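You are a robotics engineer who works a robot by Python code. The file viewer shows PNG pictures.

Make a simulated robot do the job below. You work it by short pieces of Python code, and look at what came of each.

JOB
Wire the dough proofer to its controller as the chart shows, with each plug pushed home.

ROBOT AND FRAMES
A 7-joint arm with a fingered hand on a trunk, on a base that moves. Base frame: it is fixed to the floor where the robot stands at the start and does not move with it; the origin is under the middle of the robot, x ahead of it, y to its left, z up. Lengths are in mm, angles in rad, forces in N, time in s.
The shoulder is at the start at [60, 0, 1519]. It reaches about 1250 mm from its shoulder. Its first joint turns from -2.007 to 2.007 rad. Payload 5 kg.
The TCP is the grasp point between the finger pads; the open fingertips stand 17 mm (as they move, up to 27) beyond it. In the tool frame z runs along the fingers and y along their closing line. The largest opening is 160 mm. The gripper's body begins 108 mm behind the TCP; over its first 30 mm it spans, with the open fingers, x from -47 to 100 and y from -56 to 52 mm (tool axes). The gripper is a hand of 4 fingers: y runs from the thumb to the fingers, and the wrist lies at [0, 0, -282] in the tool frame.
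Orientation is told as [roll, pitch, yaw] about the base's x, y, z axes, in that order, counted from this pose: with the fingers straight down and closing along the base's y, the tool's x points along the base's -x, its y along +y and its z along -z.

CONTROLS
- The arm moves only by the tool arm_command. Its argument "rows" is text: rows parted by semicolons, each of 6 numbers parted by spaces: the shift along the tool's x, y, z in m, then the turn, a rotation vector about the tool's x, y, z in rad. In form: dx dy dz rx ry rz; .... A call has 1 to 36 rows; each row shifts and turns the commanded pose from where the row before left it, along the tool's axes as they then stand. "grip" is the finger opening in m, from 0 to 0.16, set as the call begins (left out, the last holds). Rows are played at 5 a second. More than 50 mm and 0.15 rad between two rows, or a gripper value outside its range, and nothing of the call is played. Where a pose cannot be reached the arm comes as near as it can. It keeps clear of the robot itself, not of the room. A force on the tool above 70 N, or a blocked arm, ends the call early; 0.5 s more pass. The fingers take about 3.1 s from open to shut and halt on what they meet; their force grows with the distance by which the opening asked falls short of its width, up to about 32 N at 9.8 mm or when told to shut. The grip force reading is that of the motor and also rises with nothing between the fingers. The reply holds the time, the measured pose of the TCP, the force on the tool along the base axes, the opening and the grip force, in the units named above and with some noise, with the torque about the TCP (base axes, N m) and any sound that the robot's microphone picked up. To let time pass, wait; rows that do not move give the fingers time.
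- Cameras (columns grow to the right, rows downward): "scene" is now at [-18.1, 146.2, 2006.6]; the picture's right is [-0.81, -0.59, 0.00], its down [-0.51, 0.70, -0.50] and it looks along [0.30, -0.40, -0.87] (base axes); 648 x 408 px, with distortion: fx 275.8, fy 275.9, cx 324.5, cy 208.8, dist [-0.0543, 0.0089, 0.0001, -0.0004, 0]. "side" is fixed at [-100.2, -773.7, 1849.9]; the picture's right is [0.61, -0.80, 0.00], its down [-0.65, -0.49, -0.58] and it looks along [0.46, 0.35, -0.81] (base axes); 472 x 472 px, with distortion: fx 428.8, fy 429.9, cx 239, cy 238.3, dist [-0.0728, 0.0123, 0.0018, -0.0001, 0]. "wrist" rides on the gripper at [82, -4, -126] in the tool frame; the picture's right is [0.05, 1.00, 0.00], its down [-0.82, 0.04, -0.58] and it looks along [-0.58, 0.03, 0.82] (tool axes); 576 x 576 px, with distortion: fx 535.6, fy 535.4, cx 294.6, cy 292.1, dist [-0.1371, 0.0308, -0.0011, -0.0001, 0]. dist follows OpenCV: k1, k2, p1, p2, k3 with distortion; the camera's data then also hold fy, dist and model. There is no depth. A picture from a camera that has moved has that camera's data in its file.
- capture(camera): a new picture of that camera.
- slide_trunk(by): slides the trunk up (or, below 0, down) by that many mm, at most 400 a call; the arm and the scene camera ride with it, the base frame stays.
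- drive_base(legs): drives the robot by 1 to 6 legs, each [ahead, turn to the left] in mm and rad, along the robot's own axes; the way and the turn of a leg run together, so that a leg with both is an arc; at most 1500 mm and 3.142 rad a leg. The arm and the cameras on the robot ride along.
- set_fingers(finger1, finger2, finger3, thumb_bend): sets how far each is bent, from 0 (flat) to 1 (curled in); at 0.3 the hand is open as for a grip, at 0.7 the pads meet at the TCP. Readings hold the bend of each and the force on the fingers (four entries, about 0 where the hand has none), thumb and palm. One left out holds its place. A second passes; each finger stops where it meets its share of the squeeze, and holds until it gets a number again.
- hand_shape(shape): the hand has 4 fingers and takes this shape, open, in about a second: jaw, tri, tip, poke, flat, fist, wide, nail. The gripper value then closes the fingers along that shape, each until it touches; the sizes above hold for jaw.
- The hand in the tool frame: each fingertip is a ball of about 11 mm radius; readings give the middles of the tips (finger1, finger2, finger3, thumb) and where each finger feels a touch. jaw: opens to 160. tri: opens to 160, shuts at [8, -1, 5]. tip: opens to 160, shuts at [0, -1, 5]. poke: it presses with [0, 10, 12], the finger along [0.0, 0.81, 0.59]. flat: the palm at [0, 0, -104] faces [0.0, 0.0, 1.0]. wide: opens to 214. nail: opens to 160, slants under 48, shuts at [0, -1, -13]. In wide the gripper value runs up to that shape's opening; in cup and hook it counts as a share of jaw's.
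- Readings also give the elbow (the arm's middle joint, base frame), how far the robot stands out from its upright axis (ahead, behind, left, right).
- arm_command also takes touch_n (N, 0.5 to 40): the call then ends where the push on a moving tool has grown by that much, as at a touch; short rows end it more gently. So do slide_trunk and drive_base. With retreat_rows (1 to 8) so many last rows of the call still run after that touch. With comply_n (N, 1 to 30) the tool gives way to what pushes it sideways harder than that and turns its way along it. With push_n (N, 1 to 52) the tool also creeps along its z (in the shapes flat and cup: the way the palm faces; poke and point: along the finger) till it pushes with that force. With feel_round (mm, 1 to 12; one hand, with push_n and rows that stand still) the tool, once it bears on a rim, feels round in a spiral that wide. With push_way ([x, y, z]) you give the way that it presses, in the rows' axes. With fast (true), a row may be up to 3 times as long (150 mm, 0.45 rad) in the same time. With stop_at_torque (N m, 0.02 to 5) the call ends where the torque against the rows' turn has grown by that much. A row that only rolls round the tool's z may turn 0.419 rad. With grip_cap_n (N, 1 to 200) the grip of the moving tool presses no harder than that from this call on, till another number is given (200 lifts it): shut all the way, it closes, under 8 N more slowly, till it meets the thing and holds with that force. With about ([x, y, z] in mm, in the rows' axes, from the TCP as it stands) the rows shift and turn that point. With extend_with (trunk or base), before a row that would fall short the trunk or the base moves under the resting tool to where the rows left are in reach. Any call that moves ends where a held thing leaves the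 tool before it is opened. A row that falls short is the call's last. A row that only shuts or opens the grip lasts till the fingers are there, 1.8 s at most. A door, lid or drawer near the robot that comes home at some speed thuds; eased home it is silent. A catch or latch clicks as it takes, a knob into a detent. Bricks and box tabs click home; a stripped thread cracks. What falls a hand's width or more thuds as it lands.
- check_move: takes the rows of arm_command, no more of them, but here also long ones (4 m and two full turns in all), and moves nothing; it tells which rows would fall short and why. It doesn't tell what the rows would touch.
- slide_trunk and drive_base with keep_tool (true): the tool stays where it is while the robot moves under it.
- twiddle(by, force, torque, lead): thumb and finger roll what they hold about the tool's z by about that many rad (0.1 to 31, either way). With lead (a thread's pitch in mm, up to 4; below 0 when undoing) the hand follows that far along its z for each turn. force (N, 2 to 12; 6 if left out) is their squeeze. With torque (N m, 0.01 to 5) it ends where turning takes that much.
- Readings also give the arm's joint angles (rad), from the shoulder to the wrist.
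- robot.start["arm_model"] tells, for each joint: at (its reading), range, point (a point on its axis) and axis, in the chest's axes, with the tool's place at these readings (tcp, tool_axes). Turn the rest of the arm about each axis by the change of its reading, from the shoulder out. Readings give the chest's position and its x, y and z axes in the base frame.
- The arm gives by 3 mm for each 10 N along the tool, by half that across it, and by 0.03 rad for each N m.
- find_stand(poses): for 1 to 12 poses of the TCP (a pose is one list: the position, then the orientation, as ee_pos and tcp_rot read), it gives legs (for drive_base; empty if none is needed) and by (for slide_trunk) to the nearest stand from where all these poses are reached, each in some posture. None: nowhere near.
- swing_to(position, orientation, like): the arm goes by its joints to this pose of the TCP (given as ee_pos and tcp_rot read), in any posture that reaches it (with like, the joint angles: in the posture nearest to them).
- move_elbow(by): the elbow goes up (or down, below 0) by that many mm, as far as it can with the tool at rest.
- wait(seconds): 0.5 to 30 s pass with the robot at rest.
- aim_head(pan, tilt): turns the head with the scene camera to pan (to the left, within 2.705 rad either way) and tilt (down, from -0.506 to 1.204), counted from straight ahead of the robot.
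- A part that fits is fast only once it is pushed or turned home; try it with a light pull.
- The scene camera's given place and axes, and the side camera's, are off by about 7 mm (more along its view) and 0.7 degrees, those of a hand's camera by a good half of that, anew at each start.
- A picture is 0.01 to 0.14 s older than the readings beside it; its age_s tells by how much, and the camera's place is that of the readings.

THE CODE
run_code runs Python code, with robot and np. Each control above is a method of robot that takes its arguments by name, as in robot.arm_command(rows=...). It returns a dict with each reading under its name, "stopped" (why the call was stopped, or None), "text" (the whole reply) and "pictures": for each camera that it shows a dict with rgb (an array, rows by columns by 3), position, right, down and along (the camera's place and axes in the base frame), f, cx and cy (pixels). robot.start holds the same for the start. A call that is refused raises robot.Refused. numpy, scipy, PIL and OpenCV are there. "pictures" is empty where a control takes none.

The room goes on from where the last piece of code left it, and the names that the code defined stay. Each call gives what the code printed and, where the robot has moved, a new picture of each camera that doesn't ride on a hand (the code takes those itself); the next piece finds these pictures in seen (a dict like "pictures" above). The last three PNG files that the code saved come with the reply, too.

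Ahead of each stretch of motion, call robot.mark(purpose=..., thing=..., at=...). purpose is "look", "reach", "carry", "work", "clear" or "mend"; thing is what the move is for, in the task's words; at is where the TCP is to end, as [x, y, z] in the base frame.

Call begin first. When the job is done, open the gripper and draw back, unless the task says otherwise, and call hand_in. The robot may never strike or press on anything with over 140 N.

Request:
begin()

```text
The code runs in /workdir/runs/start0.
time: 0.0
ee_pos: [599.6, 116.6, 1138.0]
tcp_rot: [0.001, 0.001, 0.0]
ft_force: [-0.9, -0.3, -0.1]
ft_torque: [-0.02, -0.01, 0.01]
finger_gap: 160.1
finger_force: 0.0
shape: jaw
bend: [0.3, 0.3, 0.3, 0.3]
finger forces: [0.0, 0.0, 0.0, 0.0, 0.1, 0.0]
fingertips: [[30.3, 90.2, 7.5], [0.0, 89.7, 7.4], [-29.4, 90.3, 7.1], [0.1, -92.1, 4.3]]
joint angles: [0.066, 0.799, 0.335, 2.08, -0.705, 0.374, -0.731]
elbow: [447.3, -14.4, 1837.3]
trunk travel left (down, up): [-874.0, 116.0]
robot x, y, heading: [1.3, 1.9, -0.003]
stands out: [667.0, 310.0, 350.0, 350.0]
chest position: [-0.4, -0.2, 1519.0]
chest axes: [[1.0, 0.0, -0.0001], [0.0, 1.0, -0.0001], [0.0001, 0.0001, 1.0]]
head pan, tilt: [-0.941, 1.045]
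at 0 s; pictures: scene, side
```

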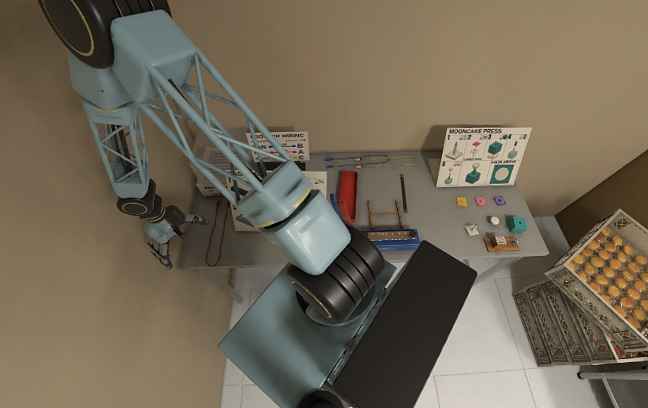

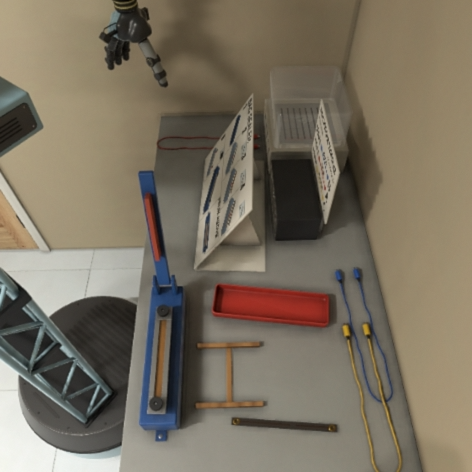

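```python
from PIL import Image
import cv2, os
print(robot.start.keys())
for k,v in robot.start.items():
    if k not in('pictures','text'): print(k,v)
for k,p in robot.start['pictures'].items():
    print(k,{a:b for a,b in p.items() if a!='rgb'})
def save(p,name,crop=None,s=2):
    im=p['rgb'] if isinstance(p,dict) else p
    im=np.asarray(im)
    if crop is not None:
        x0,y0,x1,y1=crop; im=im[y0:y1,x0:x1]
    im=cv2.resize(im,None,fx=s,fy=s,interpolation=cv2.INTER_CUBIC)
    Image.fromarray(im).save(name)
P=robot.start['pictures']
save(P['scene'],'a.png',(150,100,450,300),4)
save(P['side'],'b.png',None,2.5)
w=robot.capture(camera='wrist')
print(w.keys())
save(w['pictures']['wrist'],'c.png',None,1.5)
```

```text
dict_keys(['stopped', 'text', 'time', 'ee_pos', 'tcp_rot', 'ft_force', 'ft_torque', 'finger_gap', 'finger_force', 'shape', 'bend', 'finger forces', 'fingertips', 'joint angles', 'elbow', 'trunk travel left (down, up)', 'robot x, y, heading', 'stands out', 'chest position', 'chest axes', 'head pan, tilt', 'pictures', 'arm_model'])
stopped None
time 0.0
ee_pos [599.6, 116.6, 1138.0]
tcp_rot [0.001, 0.001, 0.0]
ft_force [-0.9, -0.3, -0.1]
ft_torque [-0.02, -0.01, 0.01]
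finger_gap 160.1
finger_force 0.0
shape jaw
bend [0.3, 0.3, 0.3, 0.3]
finger forces [0.0, 0.0, 0.0, 0.0, 0.1, 0.0]
fingertips [[30.3, 90.2, 7.5], [0.0, 89.7, 7.4], [-29.4, 90.3, 7.1], [0.1, -92.1, 4.3]]
joint angles [0.066, 0.799, 0.335, 2.08, -0.705, 0.374, -0.731]
elbow [447.3, -14.4, 1837.3]
trunk travel left (down, up) [-874.0, 116.0]
robot x, y, heading [1.3, 1.9, -0.003]
stands out [667.0, 310.0, 350.0, 350.0]
chest position [-0.4, -0.2, 1519.0]
chest axes [[1.0, 0.0, -0.0001], [0.0, 1.0, -0.0001], [0.0001, 0.0001, 1.0]]
head pan, tilt [-0.941, 1.045]
arm_model {'at': [0.06667, 0.79919, 0.33441, 2.08078, -0.70441, 0.3728, -0.73059], 'range': [[-1.95477, 1.95477], [-0.31416, 2.70526], [-2.56563, 2.56563], [0.03491, 2.56563], [-2.86234, 2.86234], [-2.00713, 2.00713], [-3.00197, 3.00197]], 'point': [[59.9, -0.2, -99.9], [59.9, -0.2, 0.1], [167.0, -7.3, 104.5], [446.2, -11.8, 318.9], [523.4, 32.4, 193.6], [599.7, 117.2, -98.2], [599.7, 117.2, -168.2]], 'axis': [[0.0001, 0.0001, -1.0], [0.0666, 0.9978, 0.0001], [0.7152, -0.0478, 0.6973], [-0.1655, 0.9577, 0.2353], [0.2435, 0.2709, -0.9313], [-0.745, 0.6671, -0.0007], [0.0006, -0.0005, -1.0]], 'slides': [False, False, False, False, False, False, False], 'tcp': [599.9, 117.1, -379.9], 'tool_axes': [[-1.0, -0.0003, -0.0006], [-0.0003, 1.0, -0.0005], [0.0006, -0.0005, -1.0]]}
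scene {'position': array([ -18.1,  146.2, 2006.6]), 'right': array([-8.075e-01, -5.898e-01,  1.000e-04]), 'down': array([-0.5105,  0.6988, -0.501 ]), 'along': array([ 0.2954, -0.4046, -0.8654]), 'f': 275.8, 'cx': 324.5, 'cy': 208.8, 'fy': 275.9, 'dist': array([-0.0543,  0.0089,  0.0001, -0.0004,  0.    ]), 'model': 'radial', 'age_s': 0.068}
wrist {'position': array([ 517.1,  114.3, 1264.3]), 'right': array([-0.0523,  0.9987, -0.0031]), 'down': array([0.8138, 0.0444, 0.5794]), 'along': array([ 0.5787,  0.0278, -0.8151]), 'f': 535.6, 'cx': 294.6, 'cy': 292.1, 'fy': 535.4, 'dist': array([-1.371e-01,  3.080e-02, -1.100e-03, -1.000e-04,  0.000e+00]), 'model': 'radial', 'age_s': 0.072}
side {'position': array([-100.2, -773.7, 1849.9]), 'right': array([ 0.6066, -0.795 ,  0.    ]), 'down': array([-0.6473, -0.4939, -0.5806]), 'along': array([ 0.4616,  0.3522, -0.8142]), 'f': 428.8, 'cx': 239.0, 'cy': 238.3, 'fy': 429.9, 'dist': array([-0.0728,  0.0123,  0.0018, -0.0001,  0.    ]), 'model': 'radial', 'age_s': 0.089}
dict_keys(['stopped', 'text', 'taken', 'pictures'])
at 0 s; pictures: a.png, b.png, c.png
```

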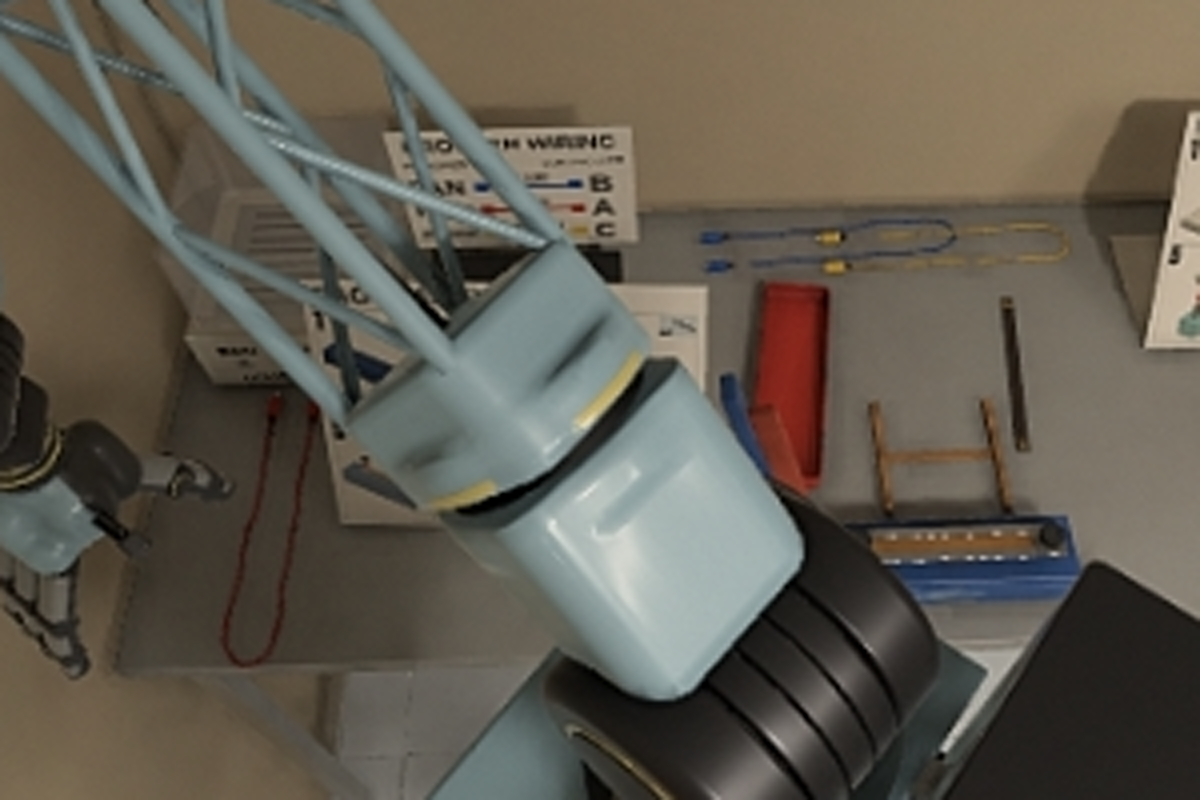

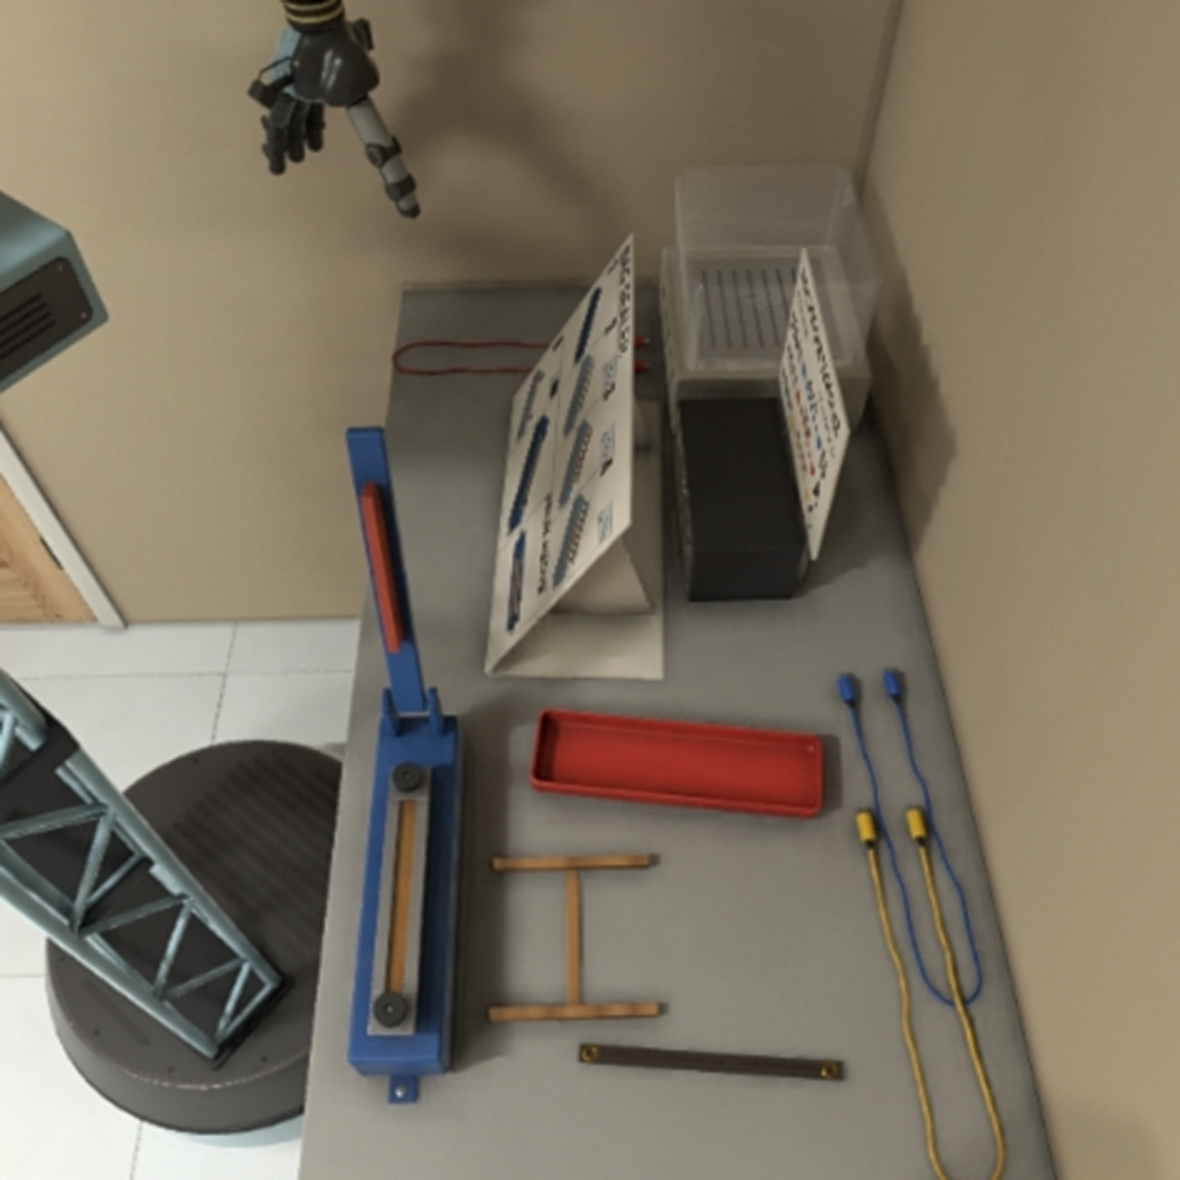

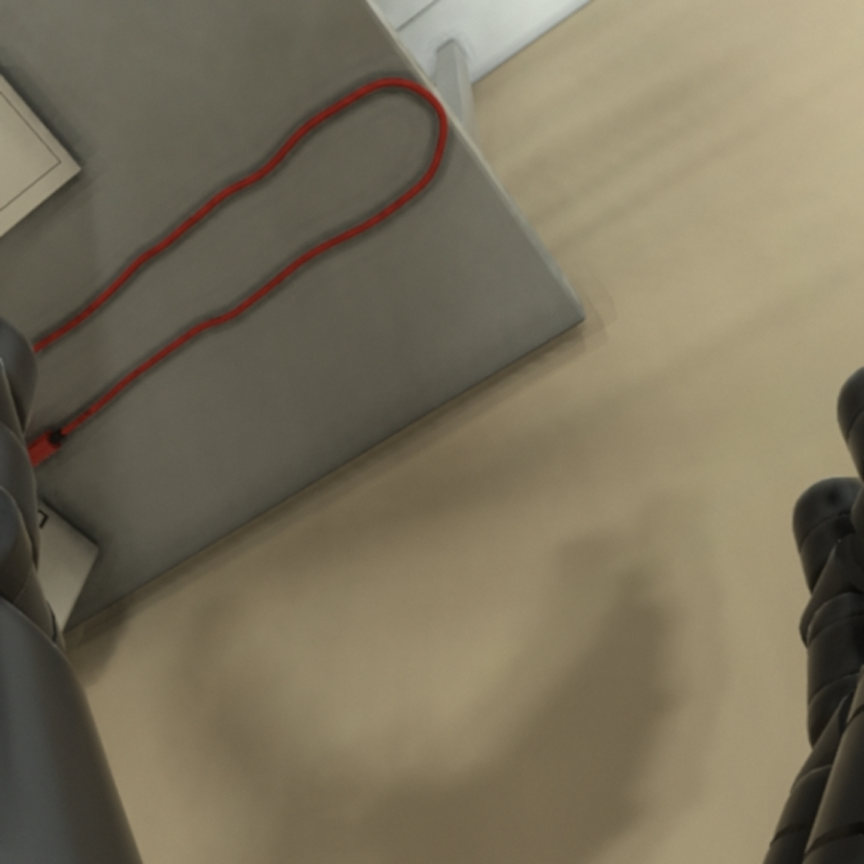

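```python
def K(p): return np.array([[p['f'],0,p['cx']],[0,p.get('fy',p['f']),p['cy']],[0,0,1.]])
def Rm(p): return np.array([p['right'],p['down'],p['along']],float)
def ray(p,uv):
    x=cv2.undistortPointsIter(np.array(uv,float).reshape(-1,1,2),K(p),np.array(p['dist'],float),None,None,(3,50,1e-9)).reshape(2)
    d=Rm(p).T@np.array([x[0],x[1],1]); return np.array(p['position'],float),d/np.linalg.norm(d)
def proj(p,X):
    X=np.array(X,float).reshape(-1,3)
    Xc=(X-np.array(p['position']))@Rm(p).T
    uv,_=cv2.projectPoints(Xc,np.zeros(3),np.zeros(3),K(p),np.array(p['dist'],float))
    return uv.reshape(-1,2).squeeze()
def onz(p,uv,z):
    o,d=ray(p,uv); return o+d*(z-o[2])/d[2]
def tri(*obs):
    A=np.zeros((3,3));b=np.zeros(3);rs=[ray(p,uv) for p,uv in obs]
    for o,d in rs:
        M=np.eye(3)-np.outer(d,d);A+=M;b+=M@o
    X=np.linalg.solve(A,b)
    return X,[float(np.linalg.norm(np.cross(X-o,d)).round(1)) for o,d in rs]
np.set_printoptions(precision=3,suppress=True,linewidth=150)
S0=P['scene'];D0=P['side'];W0=w['pictures']['wrist']
sc=lambda x,y:(150+(x+.5)/4-.5,100+(y+.5)/4-.5)
sd=lambda x,y:((x+.5)/2.5-.5,(y+.5)/2.5-.5)
wr=lambda x,y:((x+.5)/1.5-.5,(y+.5)/1.5-.5)
print('corner',tri((S0,sc(118,672)),(D0,sd(402,288)),(W0,wr(583,320))))
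print('redloop',tri((S0,sc(246,664)),(D0,sd(396,358)),(W0,wr(428,97))))
print('blue1',tri((S0,sc(713,237)),(D0,sd(892,684))))
print('blue2',tri((S0,sc(718,266)),(D0,sd(848,688))))
print('y1',tri((S0,sc(830,237)),(D0,sd(917,823))))
print('y2',tri((S0,sc(836,267)),(D0,sd(866,826))))
print('chart TR',tri((S0,sc(632,127)),(D0,sd(850,430))))
print('chart TL',tri((S0,sc(386,132)),(D0,sd(805,248))))
print('chart BR',tri((S0,sc(638,242)),(D0,sd(815,558))))
print('card TR',tri((S0,sc(709,286)),(D0,sd(631,525))))
print('card TL',tri((S0,sc(304,281)),(D0,sd(633,234))))
print('card BL',tri((S0,sc(341,524)),(W0,wr(80,168))))
save(D0,'a.png',(150,60,400,310),4.5)
save(S0,'b.png',(180,115,350,245),7)
```

```text
corner (array([721.235, 213.202, 852.631]), [10.2, 6.3, 8.6])
redloop (array([607.159, 118.975, 855.141]), [10.8, 6.0, 9.1])
blue1 (array([ 557.859, -664.639,  848.104]), [9.7, 9.7])
blue2 (array([ 524.205, -628.564,  847.14 ]), [10.4, 10.4])
y1 (array([ 431.531, -762.473,  843.525]), [10.3, 10.3])
y2 (array([ 396.978, -722.677,  844.062]), [10.7, 10.7])
chart TR (array([ 578.489, -537.175, 1140.28 ]), [10.0, 10.0])
chart TL (array([ 785.244, -368.923, 1144.621]), [6.9, 6.9])
chart BR (array([ 580.914, -535.39 ,  945.615]), [9.6, 9.6])
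card TR (array([ 393.854, -427.994, 1105.975]), [6.6, 6.6])
card TL (array([ 731.837, -183.808, 1112.235]), [5.5, 5.5])
card BL (array([630.84 , -51.876, 883.935]), [6.3, 6.3])
at 0 s; pictures: a.png, b.png
```

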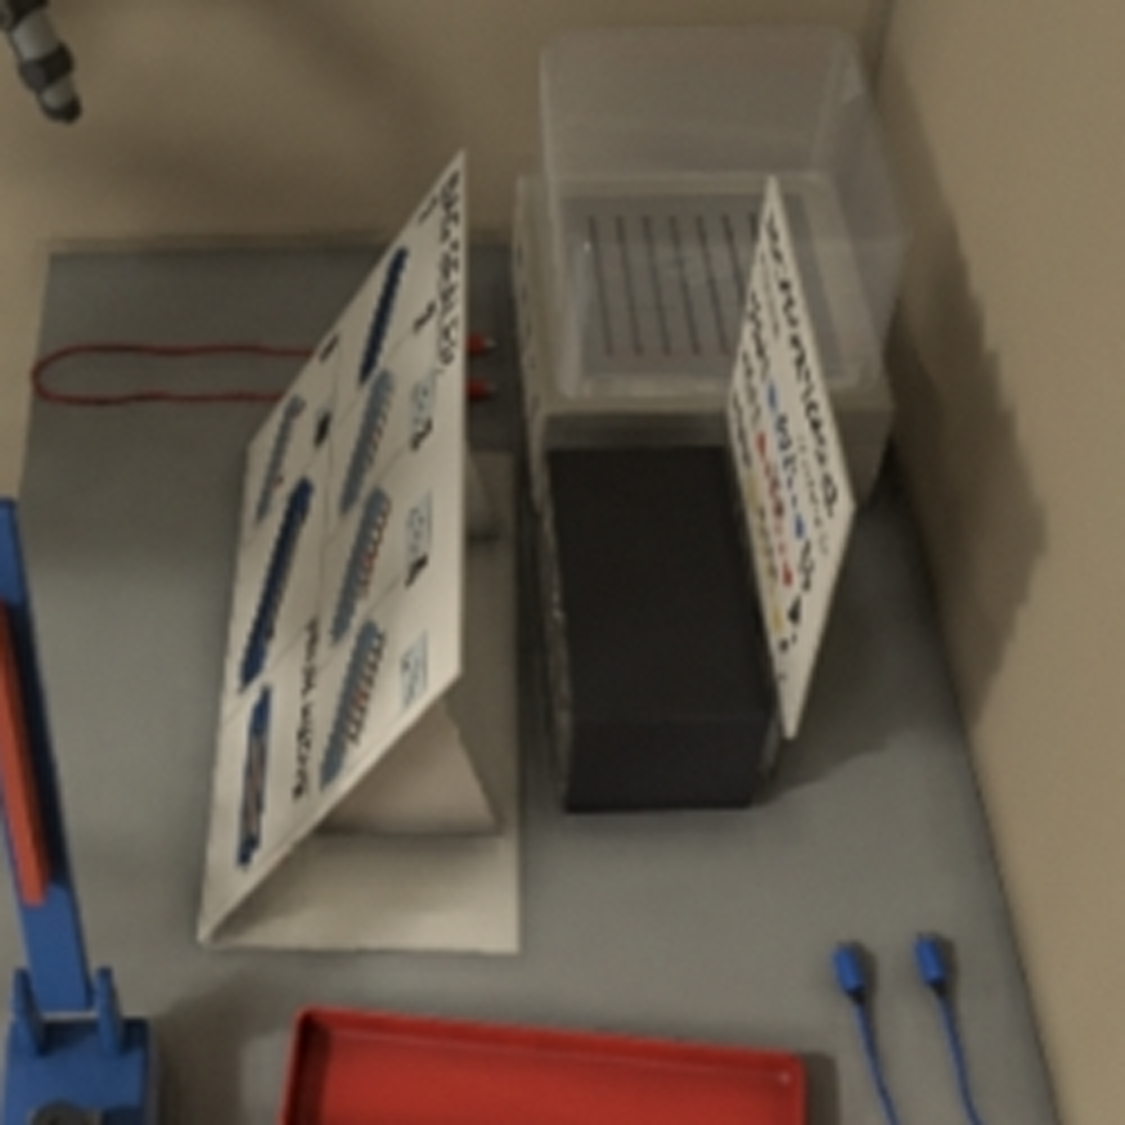

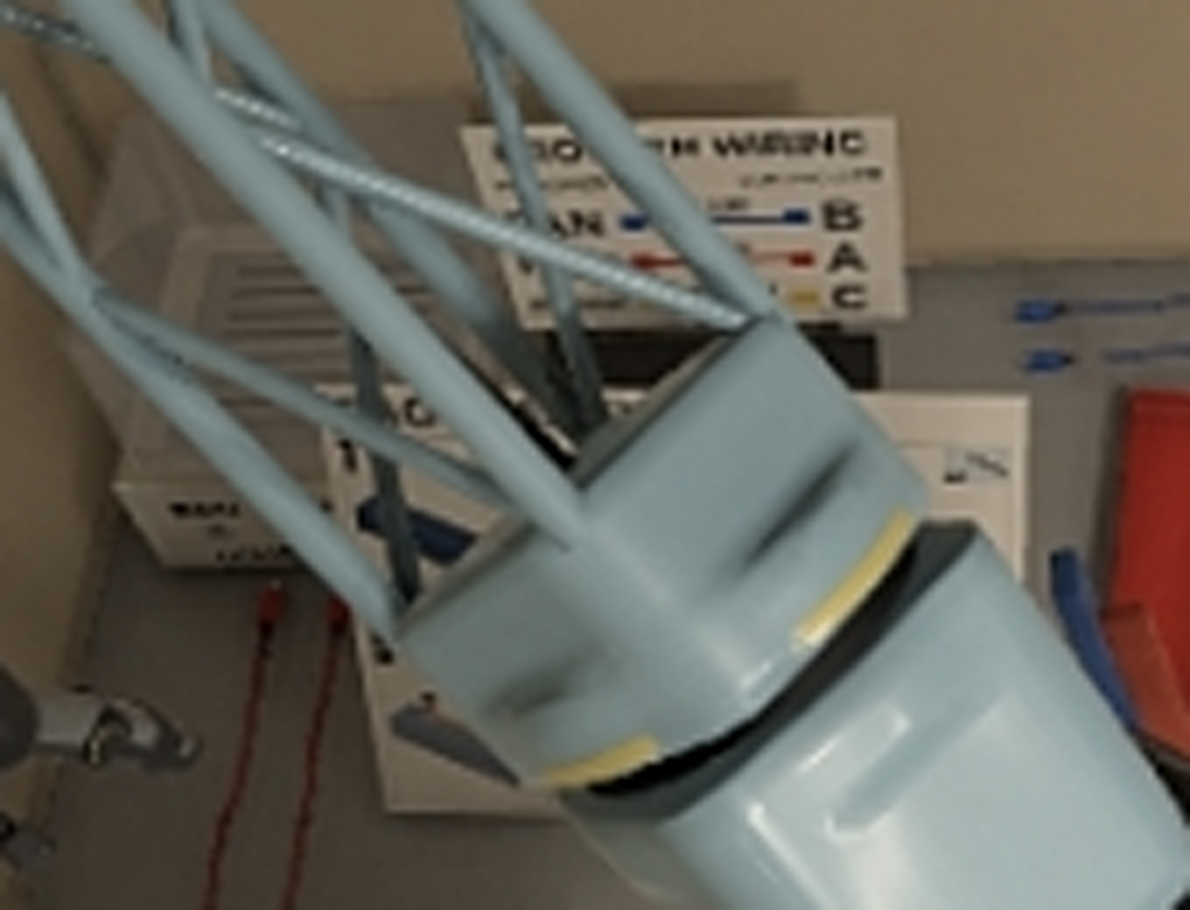

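```python
from scipy.spatial.transform import Rotation as Rot
R0=np.diag([-1.,1,-1])
def Rtool(rpy): return Rot.from_euler('xyz',rpy).as_matrix()@R0
st=robot.start
Rt=Rtool(st['tcp_rot']); tips=np.array(st['ee_pos'])+np.array(st['fingertips'])@Rt.T
print(tips)
def overlay(p,pts,crop,s,name=None,col=(0,255,0)):
    x0,y0,x1,y1=crop
    im=cv2.resize(np.asarray(p['rgb'])[y0:y1,x0:x1],None,fx=s,fy=s,interpolation=cv2.INTER_CUBIC).copy()
    if pts is not None and len(pts):
        for u,v in np.atleast_2d(proj(p,pts)):
            cv2.circle(im,(int((u-x0+.5)*s),int((v-y0+.5)*s)),3,col,-1)
    if name: Image.fromarray(im).save(name)
    return im
a=overlay(S0,tips,(120,190,220,290),6); b=overlay(D0,tips,(85,0,185,100),6)
Image.fromarray(np.hstack([a,b])).save('a.png')
# table edge direction
ZT=848
e=[onz(D0,sd(402,288),ZT),onz(D0,sd(299,1175),ZT),onz(S0,sc(118,672),ZT),onz(S0,(548,254),ZT)]
print(e)
for i in (0,2):
    d=e[i+1]-e[i]; print(np.degrees(np.arctan2(d[1],d[0])))
```

```text
[[ 569.293  206.807 1130.621]
 [ 599.593  206.307 1130.69 ]
 [ 628.993  206.907 1130.961]
 [ 599.496   24.504 1133.608]]
[array([733.199, 222.797, 848.   ]), array([-160.717, -502.026,  848.   ]), array([716.35 , 221.105, 848.   ]), array([-591.295, -806.854,  848.   ])]
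-140.96345885327796
-141.82860769310557
at 0 s; pictures: a.png
```

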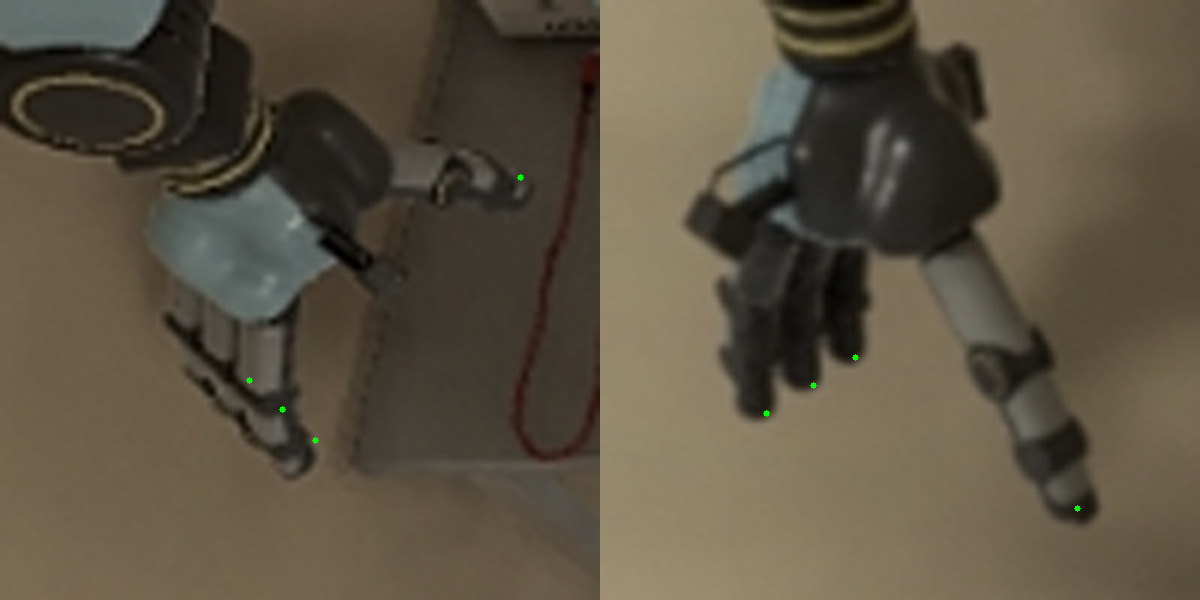

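```python
ang=np.radians(-141.3)
U=np.array([np.cos(ang),np.sin(ang),0]);V=np.array([-U[1],U[0],0]);Z=np.array([0,0,1.])
TB=np.array([U,V,Z]).T
def T(X): return np.array(X,float)@TB
def B(X): return np.array(X,float)@TB.T
def topview(p,z,u0,u1,v0,v1,s=1.,grid=100):
    uu,vv=np.meshgrid(np.arange(u0,u1,1/s),np.arange(v1,v0,-1/s))
    X=B(np.stack([uu,vv,np.full_like(uu,z,dtype=float)],-1).reshape(-1,3))
    m=proj(p,X).reshape(uu.shape+(2,)).astype(np.float32)
    im=cv2.remap(np.asarray(p['rgb']),m[...,0],m[...,1],cv2.INTER_CUBIC)
    if grid:
        for u in range(int(np.ceil(u0/grid)*grid),int(u1),grid):
            x=int((u-u0)*s);cv2.line(im,(x,0),(x,8),(0,255,0),1);cv2.putText(im,str(u),(x-15,20),0,.4,(0,255,0))
            for v in range(int(np.ceil(v0/grid)*grid),int(v1),grid):
                y=int((v1-v)*s);cv2.drawMarker(im,(x,y),(0,255,0),cv2.MARKER_CROSS,5)
        for v in range(int(np.ceil(v0/grid)*grid),int(v1),grid):
            y=int((v1-v)*s);cv2.putText(im,str(v),(0,y+4),0,.4,(0,255,0))
    return im
a=topview(S0,ZT,-800,1100,150,1050,.8);b=topview(D0,ZT,-800,1100,150,1050,.8)
Image.fromarray(np.vstack([a,b])).save('a.png')
sd2=lambda x,y:(150+(x+.5)/4.5-.5,60+(y+.5)/4.5-.5)
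for n,q in dict(cardFR=(200,940),cardBR=(519,950),cardBL=(515,452),cardFL=(248,445),ctlFR=(567,810),ctlBR=(752,805),red1=(480,343),red2=(480,390),blue1=(931,962),blue2=(849,969)).items():
    print(n,T(onz(D0,sd2(*q),ZT)))
print(T([[393.854,-427.994,1105.975],[731.837,-183.808,1112.235],[578.489,-537.175,1140.28],[785.244,-368.923,1144.621],[580.914,-535.39,945.615]]))
print(T(onz(W0,wr(80,168),ZT)),T(onz(W0,wr(583,320),ZT)),T(onz(W0,wr(98,548),ZT)))
```

```text
cardFR [-54.104 432.795 848.   ]
cardBR [-42.491 626.186 848.   ]
cardBL [-467.729  648.525  848.   ]
cardFL [-479.787  451.951  848.   ]
ctlFR [-145.26   662.838  848.   ]
ctlBR [-146.42   781.526  848.   ]
red1 [-587.719  628.527  848.   ]
red2 [-534.726  625.97   848.   ]
blue1 [-27.769 875.633 848.   ]
blue2 [-24.199 824.782 848.   ]
[[ -39.776  580.274 1105.975]
 [-456.223  601.025 1112.235]
 [-115.606  780.924 1140.28 ]
 [-382.162  778.887 1144.621]
 [-118.614  781.047  945.615]]
[-459.188  461.634  848.   ] [-693.734  292.468  848.   ] [-648.447  668.914  848.   ]
at 0 s; pictures: a.png
```

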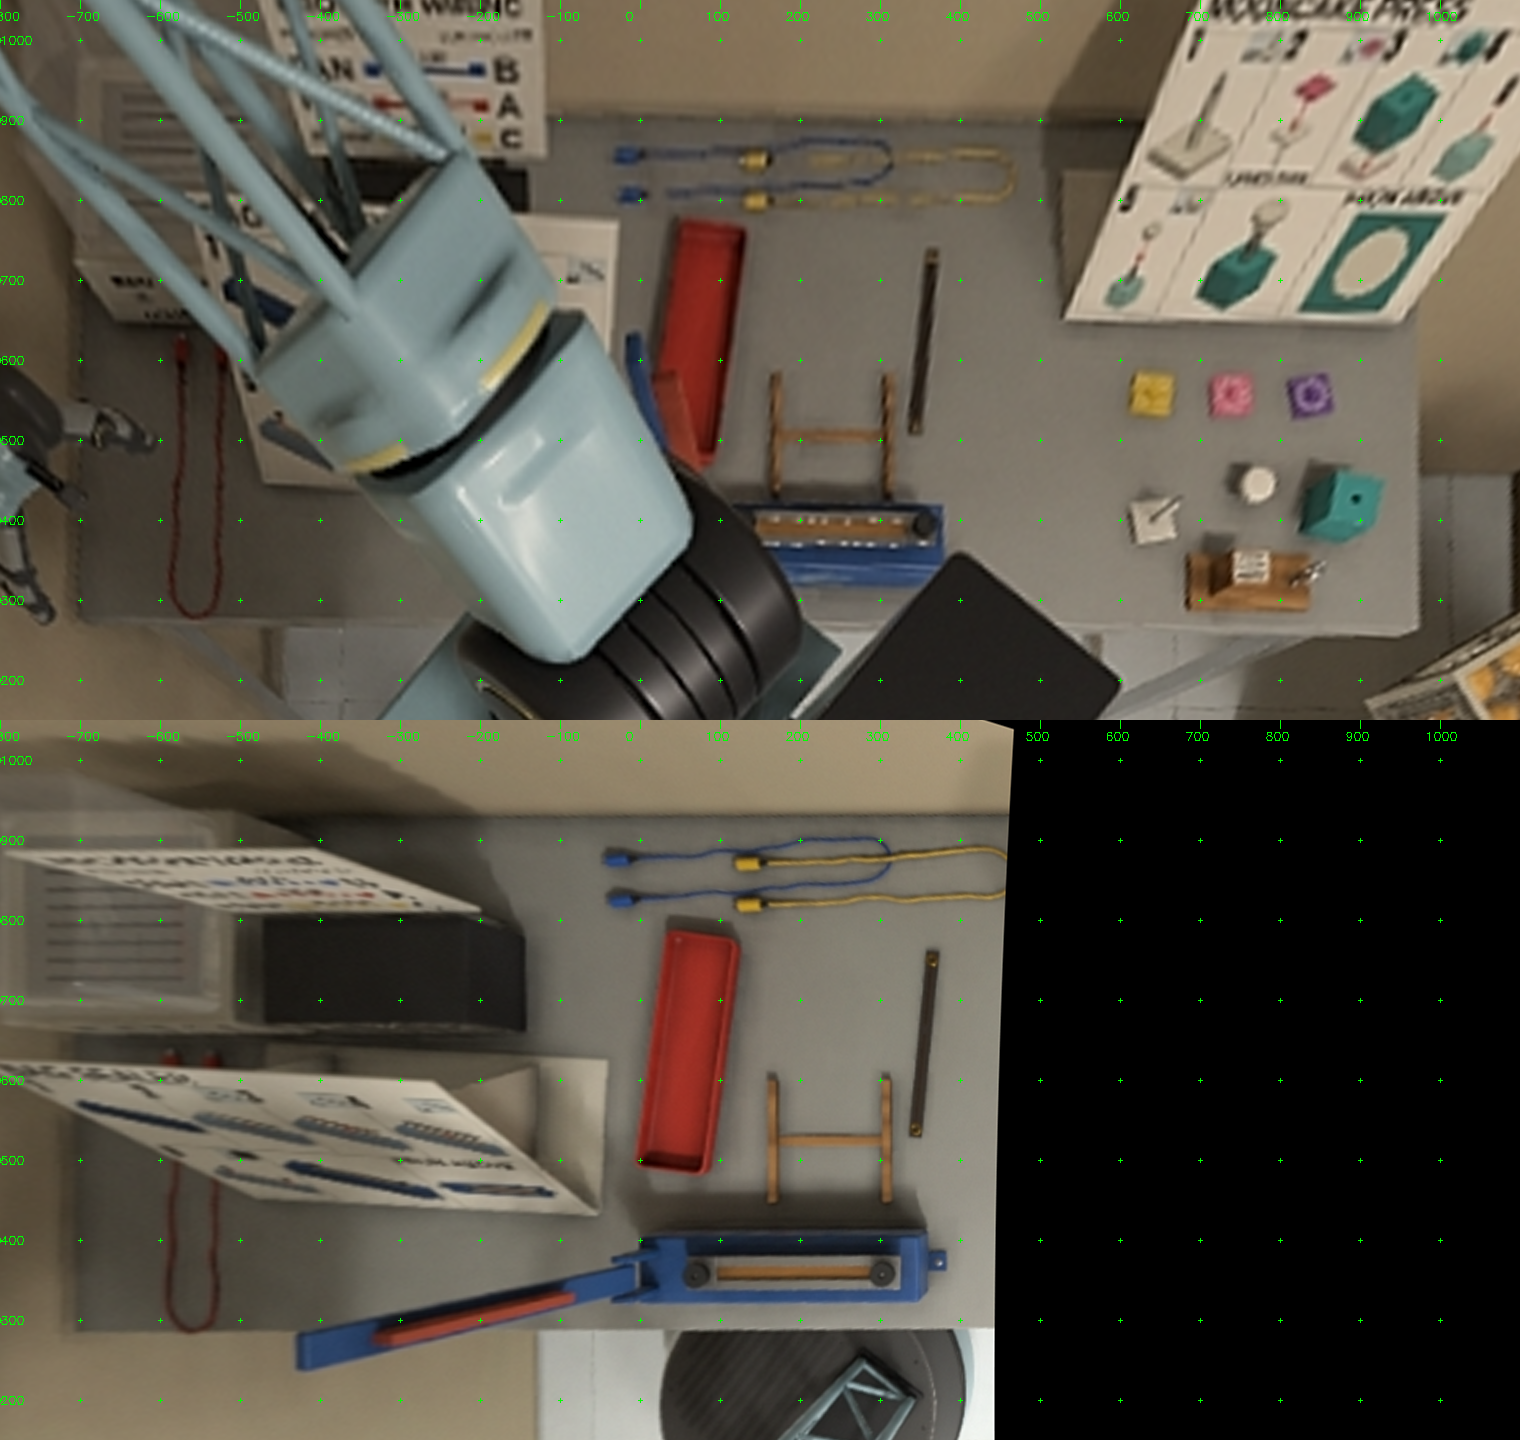

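```python
from scipy.interpolate import PchipInterpolator
from scipy.spatial.transform import Slerp, RotationSpline
last=dict(robot.start)
def pose(r=None):
    r=r or last
    return T(r['ee_pos']),TB.T@Rtool(r['tcp_rot'])   # table frame
def Rxz(x,z):
    z=np.array(z,float);z/=np.linalg.norm(z);x=np.array(x,float);x-=z*(x@z);x/=np.linalg.norm(x)
    return np.array([x,np.cross(z,x),z]).T
def plan(wps,start=None,step=42.,rstep=.12,ease=True,nmin=1):
    p0,r0=start or pose()
    ps=[p0]+[np.array(w[0],float) for w in wps]; rs=[r0]
    for w in wps: rs.append(rs[-1] if w[1] is None else w[1])
    c=[0]
    for i in range(1,len(ps)):
        c.append(c[-1]+max(np.linalg.norm(ps[i]-ps[i-1])/step,Rot.from_matrix(rs[i-1].T@rs[i]).magnitude()/rstep,1e-3))
    c=np.array(c)
    fp=PchipInterpolator(c,np.array(ps),axis=0) if len(ps)>2 else (lambda s:p0+np.outer(np.array(s)/c[-1],ps[1]-p0))
    fr=Slerp(c,Rot.from_matrix(np.array(rs)))
    n=max(int(np.ceil(c[-1]))+(2 if ease and c[-1]>2 else 0),nmin)
    while True:
        wgt=np.ones(n)
        if ease and n>=5: wgt[0]=wgt[-1]=.35;wgt[1]=wgt[-2]=.75
        s=np.clip(np.cumsum(wgt)/wgt.sum()*c[-1],0,c[-1])
        PP=fp(s);RR=fr(s).as_matrix()
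        rows=[];p,r=p0,r0
        for q,m in zip(PP,RR):
            rows.append(np.r_[r.T@(q-p)/1000,Rot.from_matrix(r.T@m).as_rotvec()]);p,r=q,m
        rows=np.array(rows)
        if np.linalg.norm(rows[:,:3],axis=1).max()<.0495 and np.linalg.norm(rows[:,3:],axis=1).max()<.148: break
        n+=1
    return rows,PP,RR
def txt(rows): return '; '.join(' '.join('%.5f'%x for x in r) for r in rows)
def show(r):
    p,R=pose(r)
    print('t',r['time'],'stop',r['stopped'],'| pos',p.round(1),'x',R[:,0],'z',R[:,2],'| F',T(r['ft_force']).round(1),'M',T(r['ft_torque']).round(2),'| gap',r['finger_gap'],r['finger_force'],'ff',r['finger forces'],'| q',r['joint angles'],'elbow',T(r['elbow']).round(0))
    for l in r['text'].split('\n'):
        if any(k in l.lower() for k in('sound','click','thud','short','heard','touch')): print('  >>',l)
def upd(r,quiet=False):
    global last
    last=r
    if not quiet: show(r)
    return r
def go(wps,step=42.,rstep=.12,ease=True,still=0,nmin=1,**kw):
    rows,PP,RR=plan(wps,None,step,rstep,ease,nmin)
    if still: rows=np.vstack([rows,np.zeros((still,6))])
    for i in range(0,len(rows),36):
        r=upd(robot.arm_command(rows=txt(rows[i:i+36]),**kw))
        if r['stopped']: break
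    return r
def check(wps,**kw):
    rows,_,_=plan(wps,**kw)
    if len(rows)>36:
        rows,_,_=plan(wps,**kw); 
        p0,r0=kw.get('start') or pose();_,PP,RR=plan(wps,**kw)
        idx=np.unique(np.linspace(0,len(PP)-1,34).round().astype(int));rows=[];p,r=p0,r0
        for q,m in zip(PP[idx],RR[idx]):
            rows.append(np.r_[r.T@(q-p)/1000,Rot.from_matrix(r.T@m).as_rotvec()]);p,r=q,m
    print(len(rows),robot.check_move(rows=txt(rows))['text'])
def mark(purpose,thing,at): robot.mark(purpose=purpose,thing=thing,at=[float(x) for x in B(at).round(1)])
def cap(c='wrist'): return robot.capture(camera=c)['pictures'][c]
def pt(p,X): return proj(p,B(X))
Rc=Rxz((1,0,0),(0,-.5,-.866))
print(pose())
check([((-430,420,1230),Rxz((.95,-.3,0),(0,-.2,-1))),((-252,640,1190),Rc),((-252,580,1085),Rc)])
```

```text
(array([-540.849,  283.897, 1138.   ]), array([[ 0.78 , -0.625,  0.   ],
       [-0.625, -0.78 , -0.001],
       [ 0.001,  0.001, -1.   ]]))
18 every row is in reach
fingertips at the last pose, as now bent (base frame): [[486.0, -250.0, 1126.0], [509.0, -231.0, 1126.0], [532.0, -212.0, 1126.0], [609.0, -355.0, 1038.0]]
at 0 s; pictures: scene, side
```

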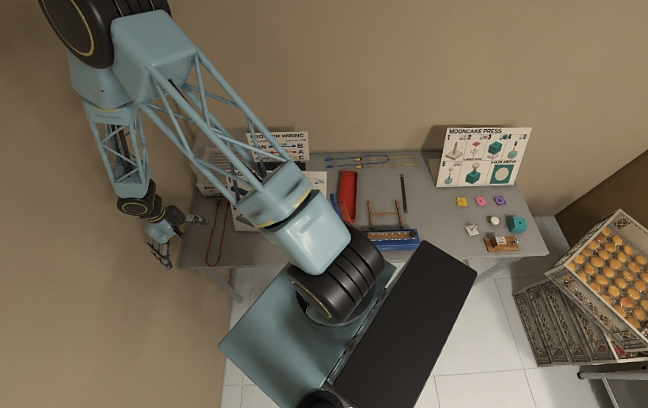

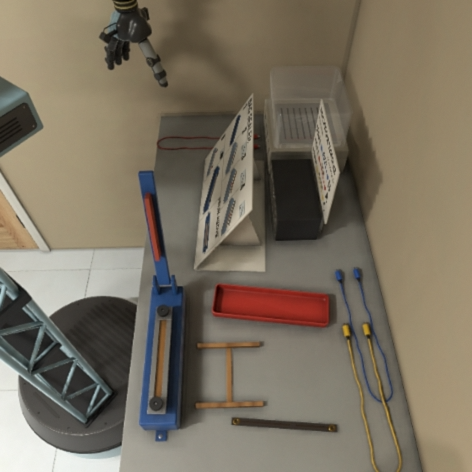

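```python
mark('reach','bag sealer card that blocks the sockets',(-252,580,1085))
r=go([((-450,380,1215),Rxz((.9,-.45,0),(0,-.05,-1))),((-340,500,1235),Rxz((.97,-.25,0),(0,-.22,-1)))],grip=0.07)
W1=cap();save(W1,'a.png',None,2)
print(r['fingertips'],r['bend'])
```

```text
t 2.5 stop None | pos [-339.3  500.  1235.8] x [ 0.97  -0.237  0.05 ] z [-0.002 -0.214 -0.977] | F [ 0.1  1.3 -0.2] M [0.01 0.01 0.01] | gap 70.1 0.0 ff [0.1, 0.1, 0.1, 0.0, 0.0, 0.0] | q [0.941, 0.787, 0.716, 1.983, -0.538, 0.787, -1.911] elbow [ -58.  415. 1847.]
[[30.1, 44.5, 6.2], [-0.1, 45.7, 5.8], [-29.6, 45.5, 5.1], [0.5, -48.9, 3.3]] [0.53, 0.53, 0.53, 0.52]
at 2 s; pictures: scene, side, a.png
```

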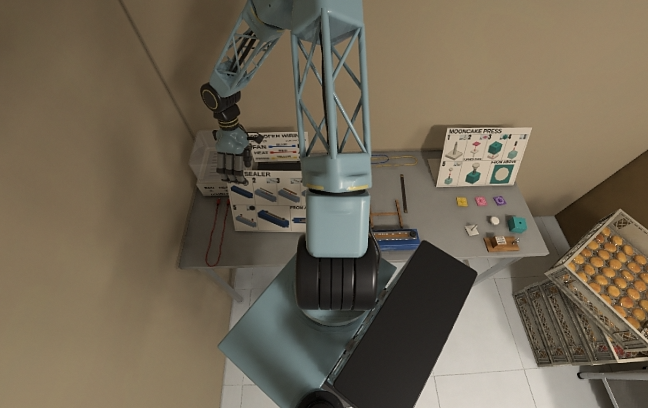

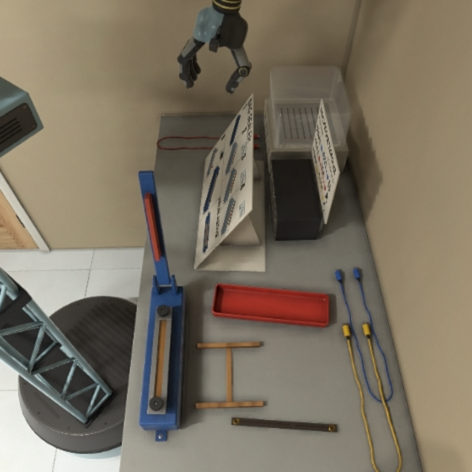

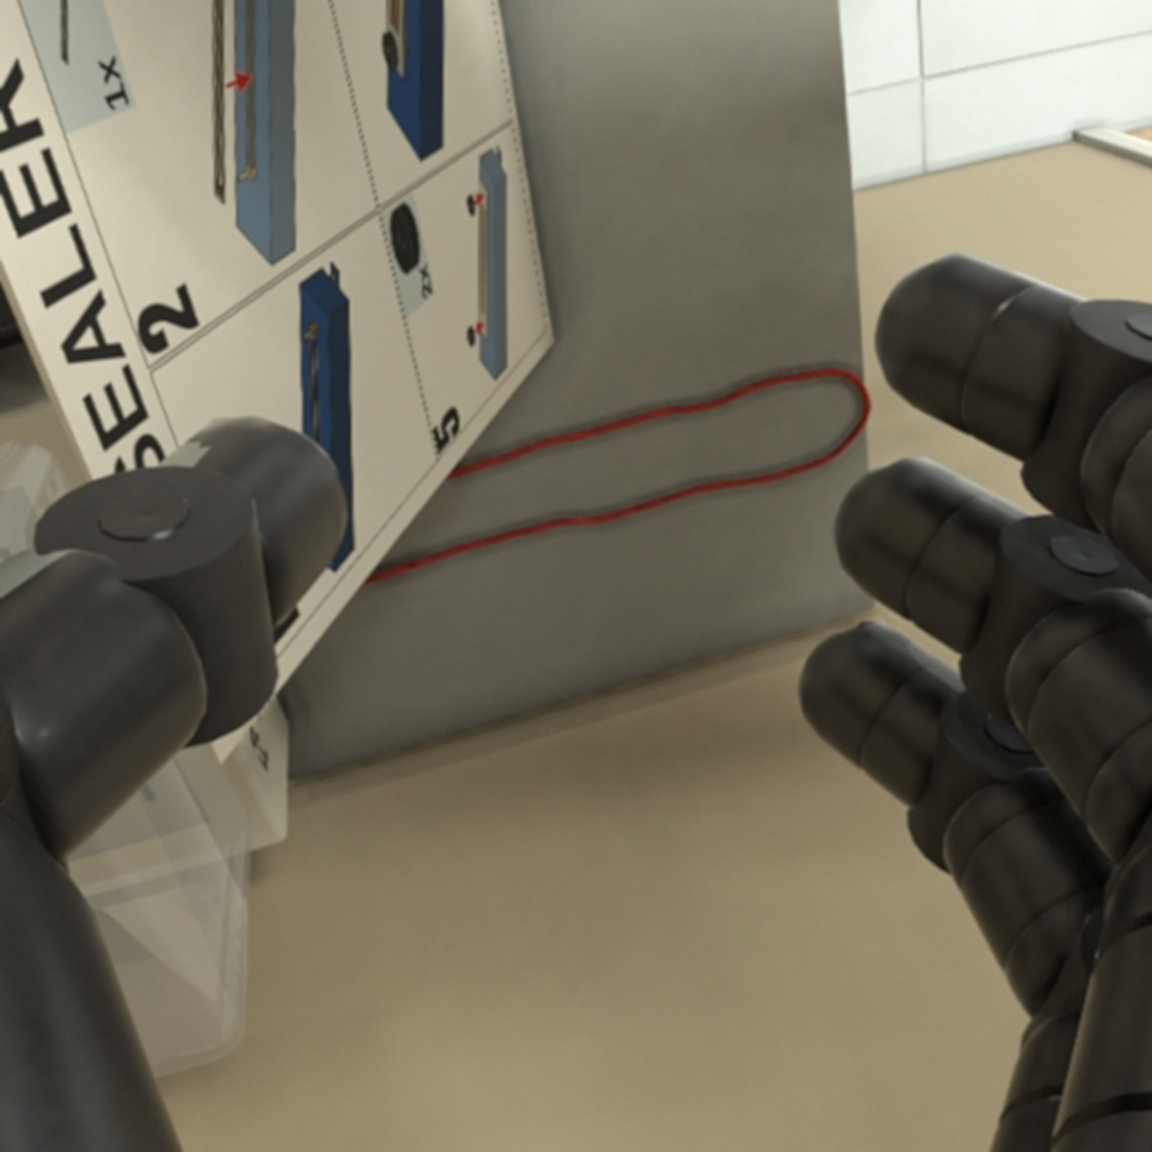

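```python
w2=lambda x,y:((x+.5)/2-.5,(y+.5)/2-.5)
def trT(*o):
    X,e=tri(*o);return T(X).round(1),e
print('corner',trT((W0,wr(583,320)),(W1,w2(873,608))))
print('cardBL',trT((W0,wr(80,168)),(W1,w2(553,341))))
print('cardTL',trT((D0,sd2(464,150)),(W1,w2(221,762))),trT((S0,sc(304,281)),(W1,w2(221,762))))
print('prooferFL',trT((W0,wr(98,548)),(W1,w2(288,715))))
for z in (1100,1108,1116): print(z,T(onz(W1,w2(221,762),z)),T(onz(W1,w2(0,262),z)))
for z in (848,855,862): print(z,T(onz(W1,w2(553,341),z)),T(onz(W1,w2(500,0),z)),T(onz(W1,w2(873,608),z)),T(onz(W1,w2(838,0),z)),T(onz(W0,wr(583,320),z)))
S1=seen['scene'];D1=seen['side']
save(S1,'a.png',(180,115,350,245),7)
```

```text
corner (array([-696.6,  293.2,  842.6]), [0.0, 0.0])
cardBL (array([-459.9,  458.9,  853.8]), [0.6, 0.6])
cardTL (array([-443.5,  602.8, 1127.9]), [0.1, 0.1]) (array([-462. ,  610.9, 1098. ]), [4.6, 4.6])
prooferFL (array([-644.6,  663.2,  851. ]), [2.7, 2.7])
1100 [-465.344  613.628 1100.   ] [-306.514  605.423 1100.   ]
1108 [-459.041  610.472 1108.   ] [-305.075  602.519 1108.   ]
1116 [-452.737  607.316 1116.   ] [-303.637  599.614 1116.   ]
848 [-462.715  458.626  848.   ] [-301.69   447.846  848.   ] [-692.08   295.534  848.   ] [-333.204  292.021  848.   ] [-693.734  292.468  848.   ]
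855 [-459.943  459.335  855.   ] [-301.116  448.702  855.   ] [-686.181  298.468  855.   ] [-332.199  295.003  855.   ] [-690.057  291.487  855.   ]
862 [-457.172  460.044  862.   ] [-300.541  449.558  862.   ] [-680.281  301.401  862.   ] [-331.194  297.984  862.   ] [-686.379  290.505  862.   ]
at 2 s; pictures: a.png
```

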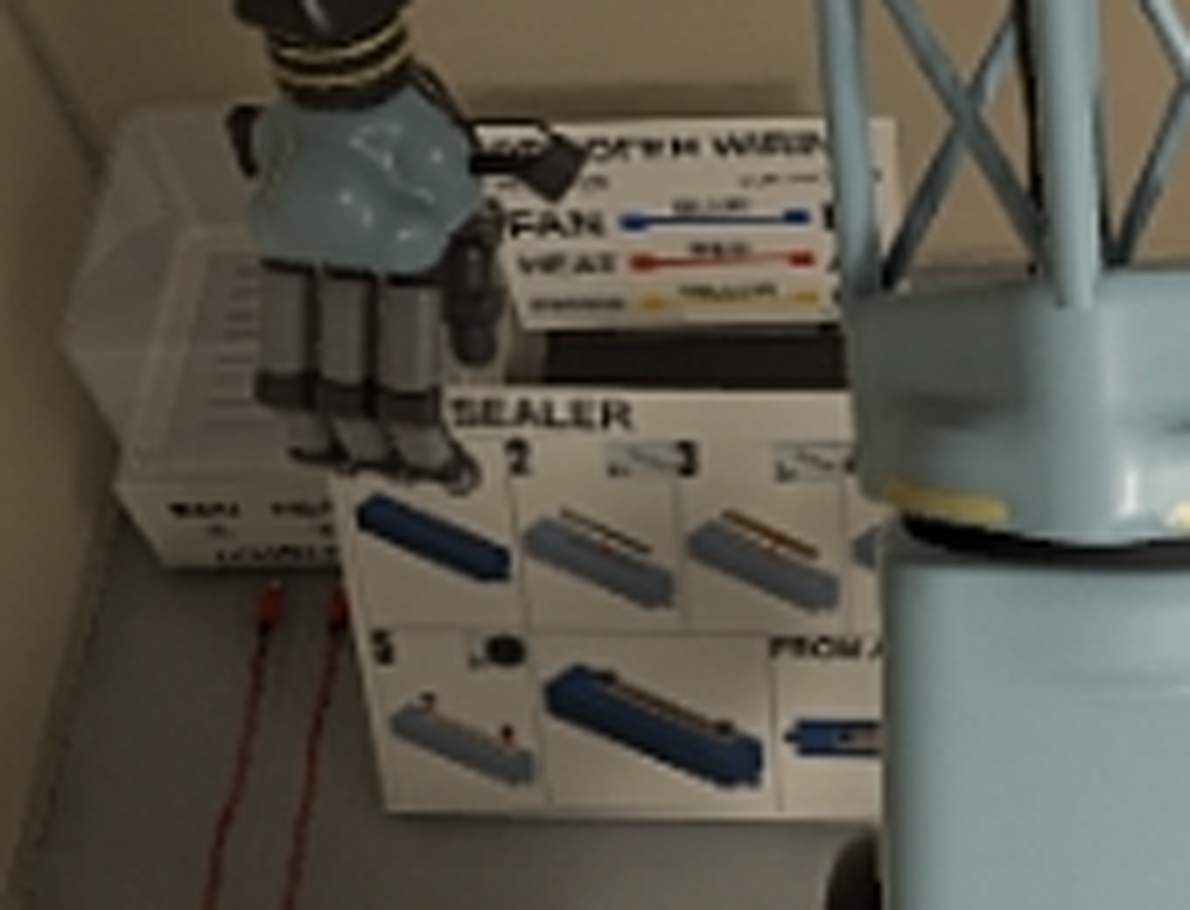

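```python
def Rz(deg): return Rot.from_euler('z',deg,degrees=True).as_matrix()
Rc=Rz(-3.2)@Rxz((1,0,0),(0,-.5,-.866))
ctop=np.array([-245,596,1112.])
r=go([((-275,600,1205),Rz(-6)@Rxz((1,0,0),(0,-.43,-.9))),(ctop-45*Rc[:,2],Rc)])
W2=cap();overlay(W2,B([ctop+Rc[:,0]*s for s in(-210,-150,-100,-50,0,50)]),(0,0,576,576),2,'a.png');
```

```text
t 4.4 stop None | pos [-245.5  618.  1153.7] x [ 0.999 -0.054 -0.002] z [-0.029 -0.497 -0.867] | F [ 1.   0.4 -0.3] M [0.04 0.   0.01] | gap 70.0 0.1 ff [0.1, 0.1, 0.1, 0.1, 0.1, 0.1] | q [1.094, 1.164, 0.717, 1.52, -0.503, 1.197, -2.44] elbow [  19.  506. 1688.]
at 4 s; pictures: scene, side, a.png
```

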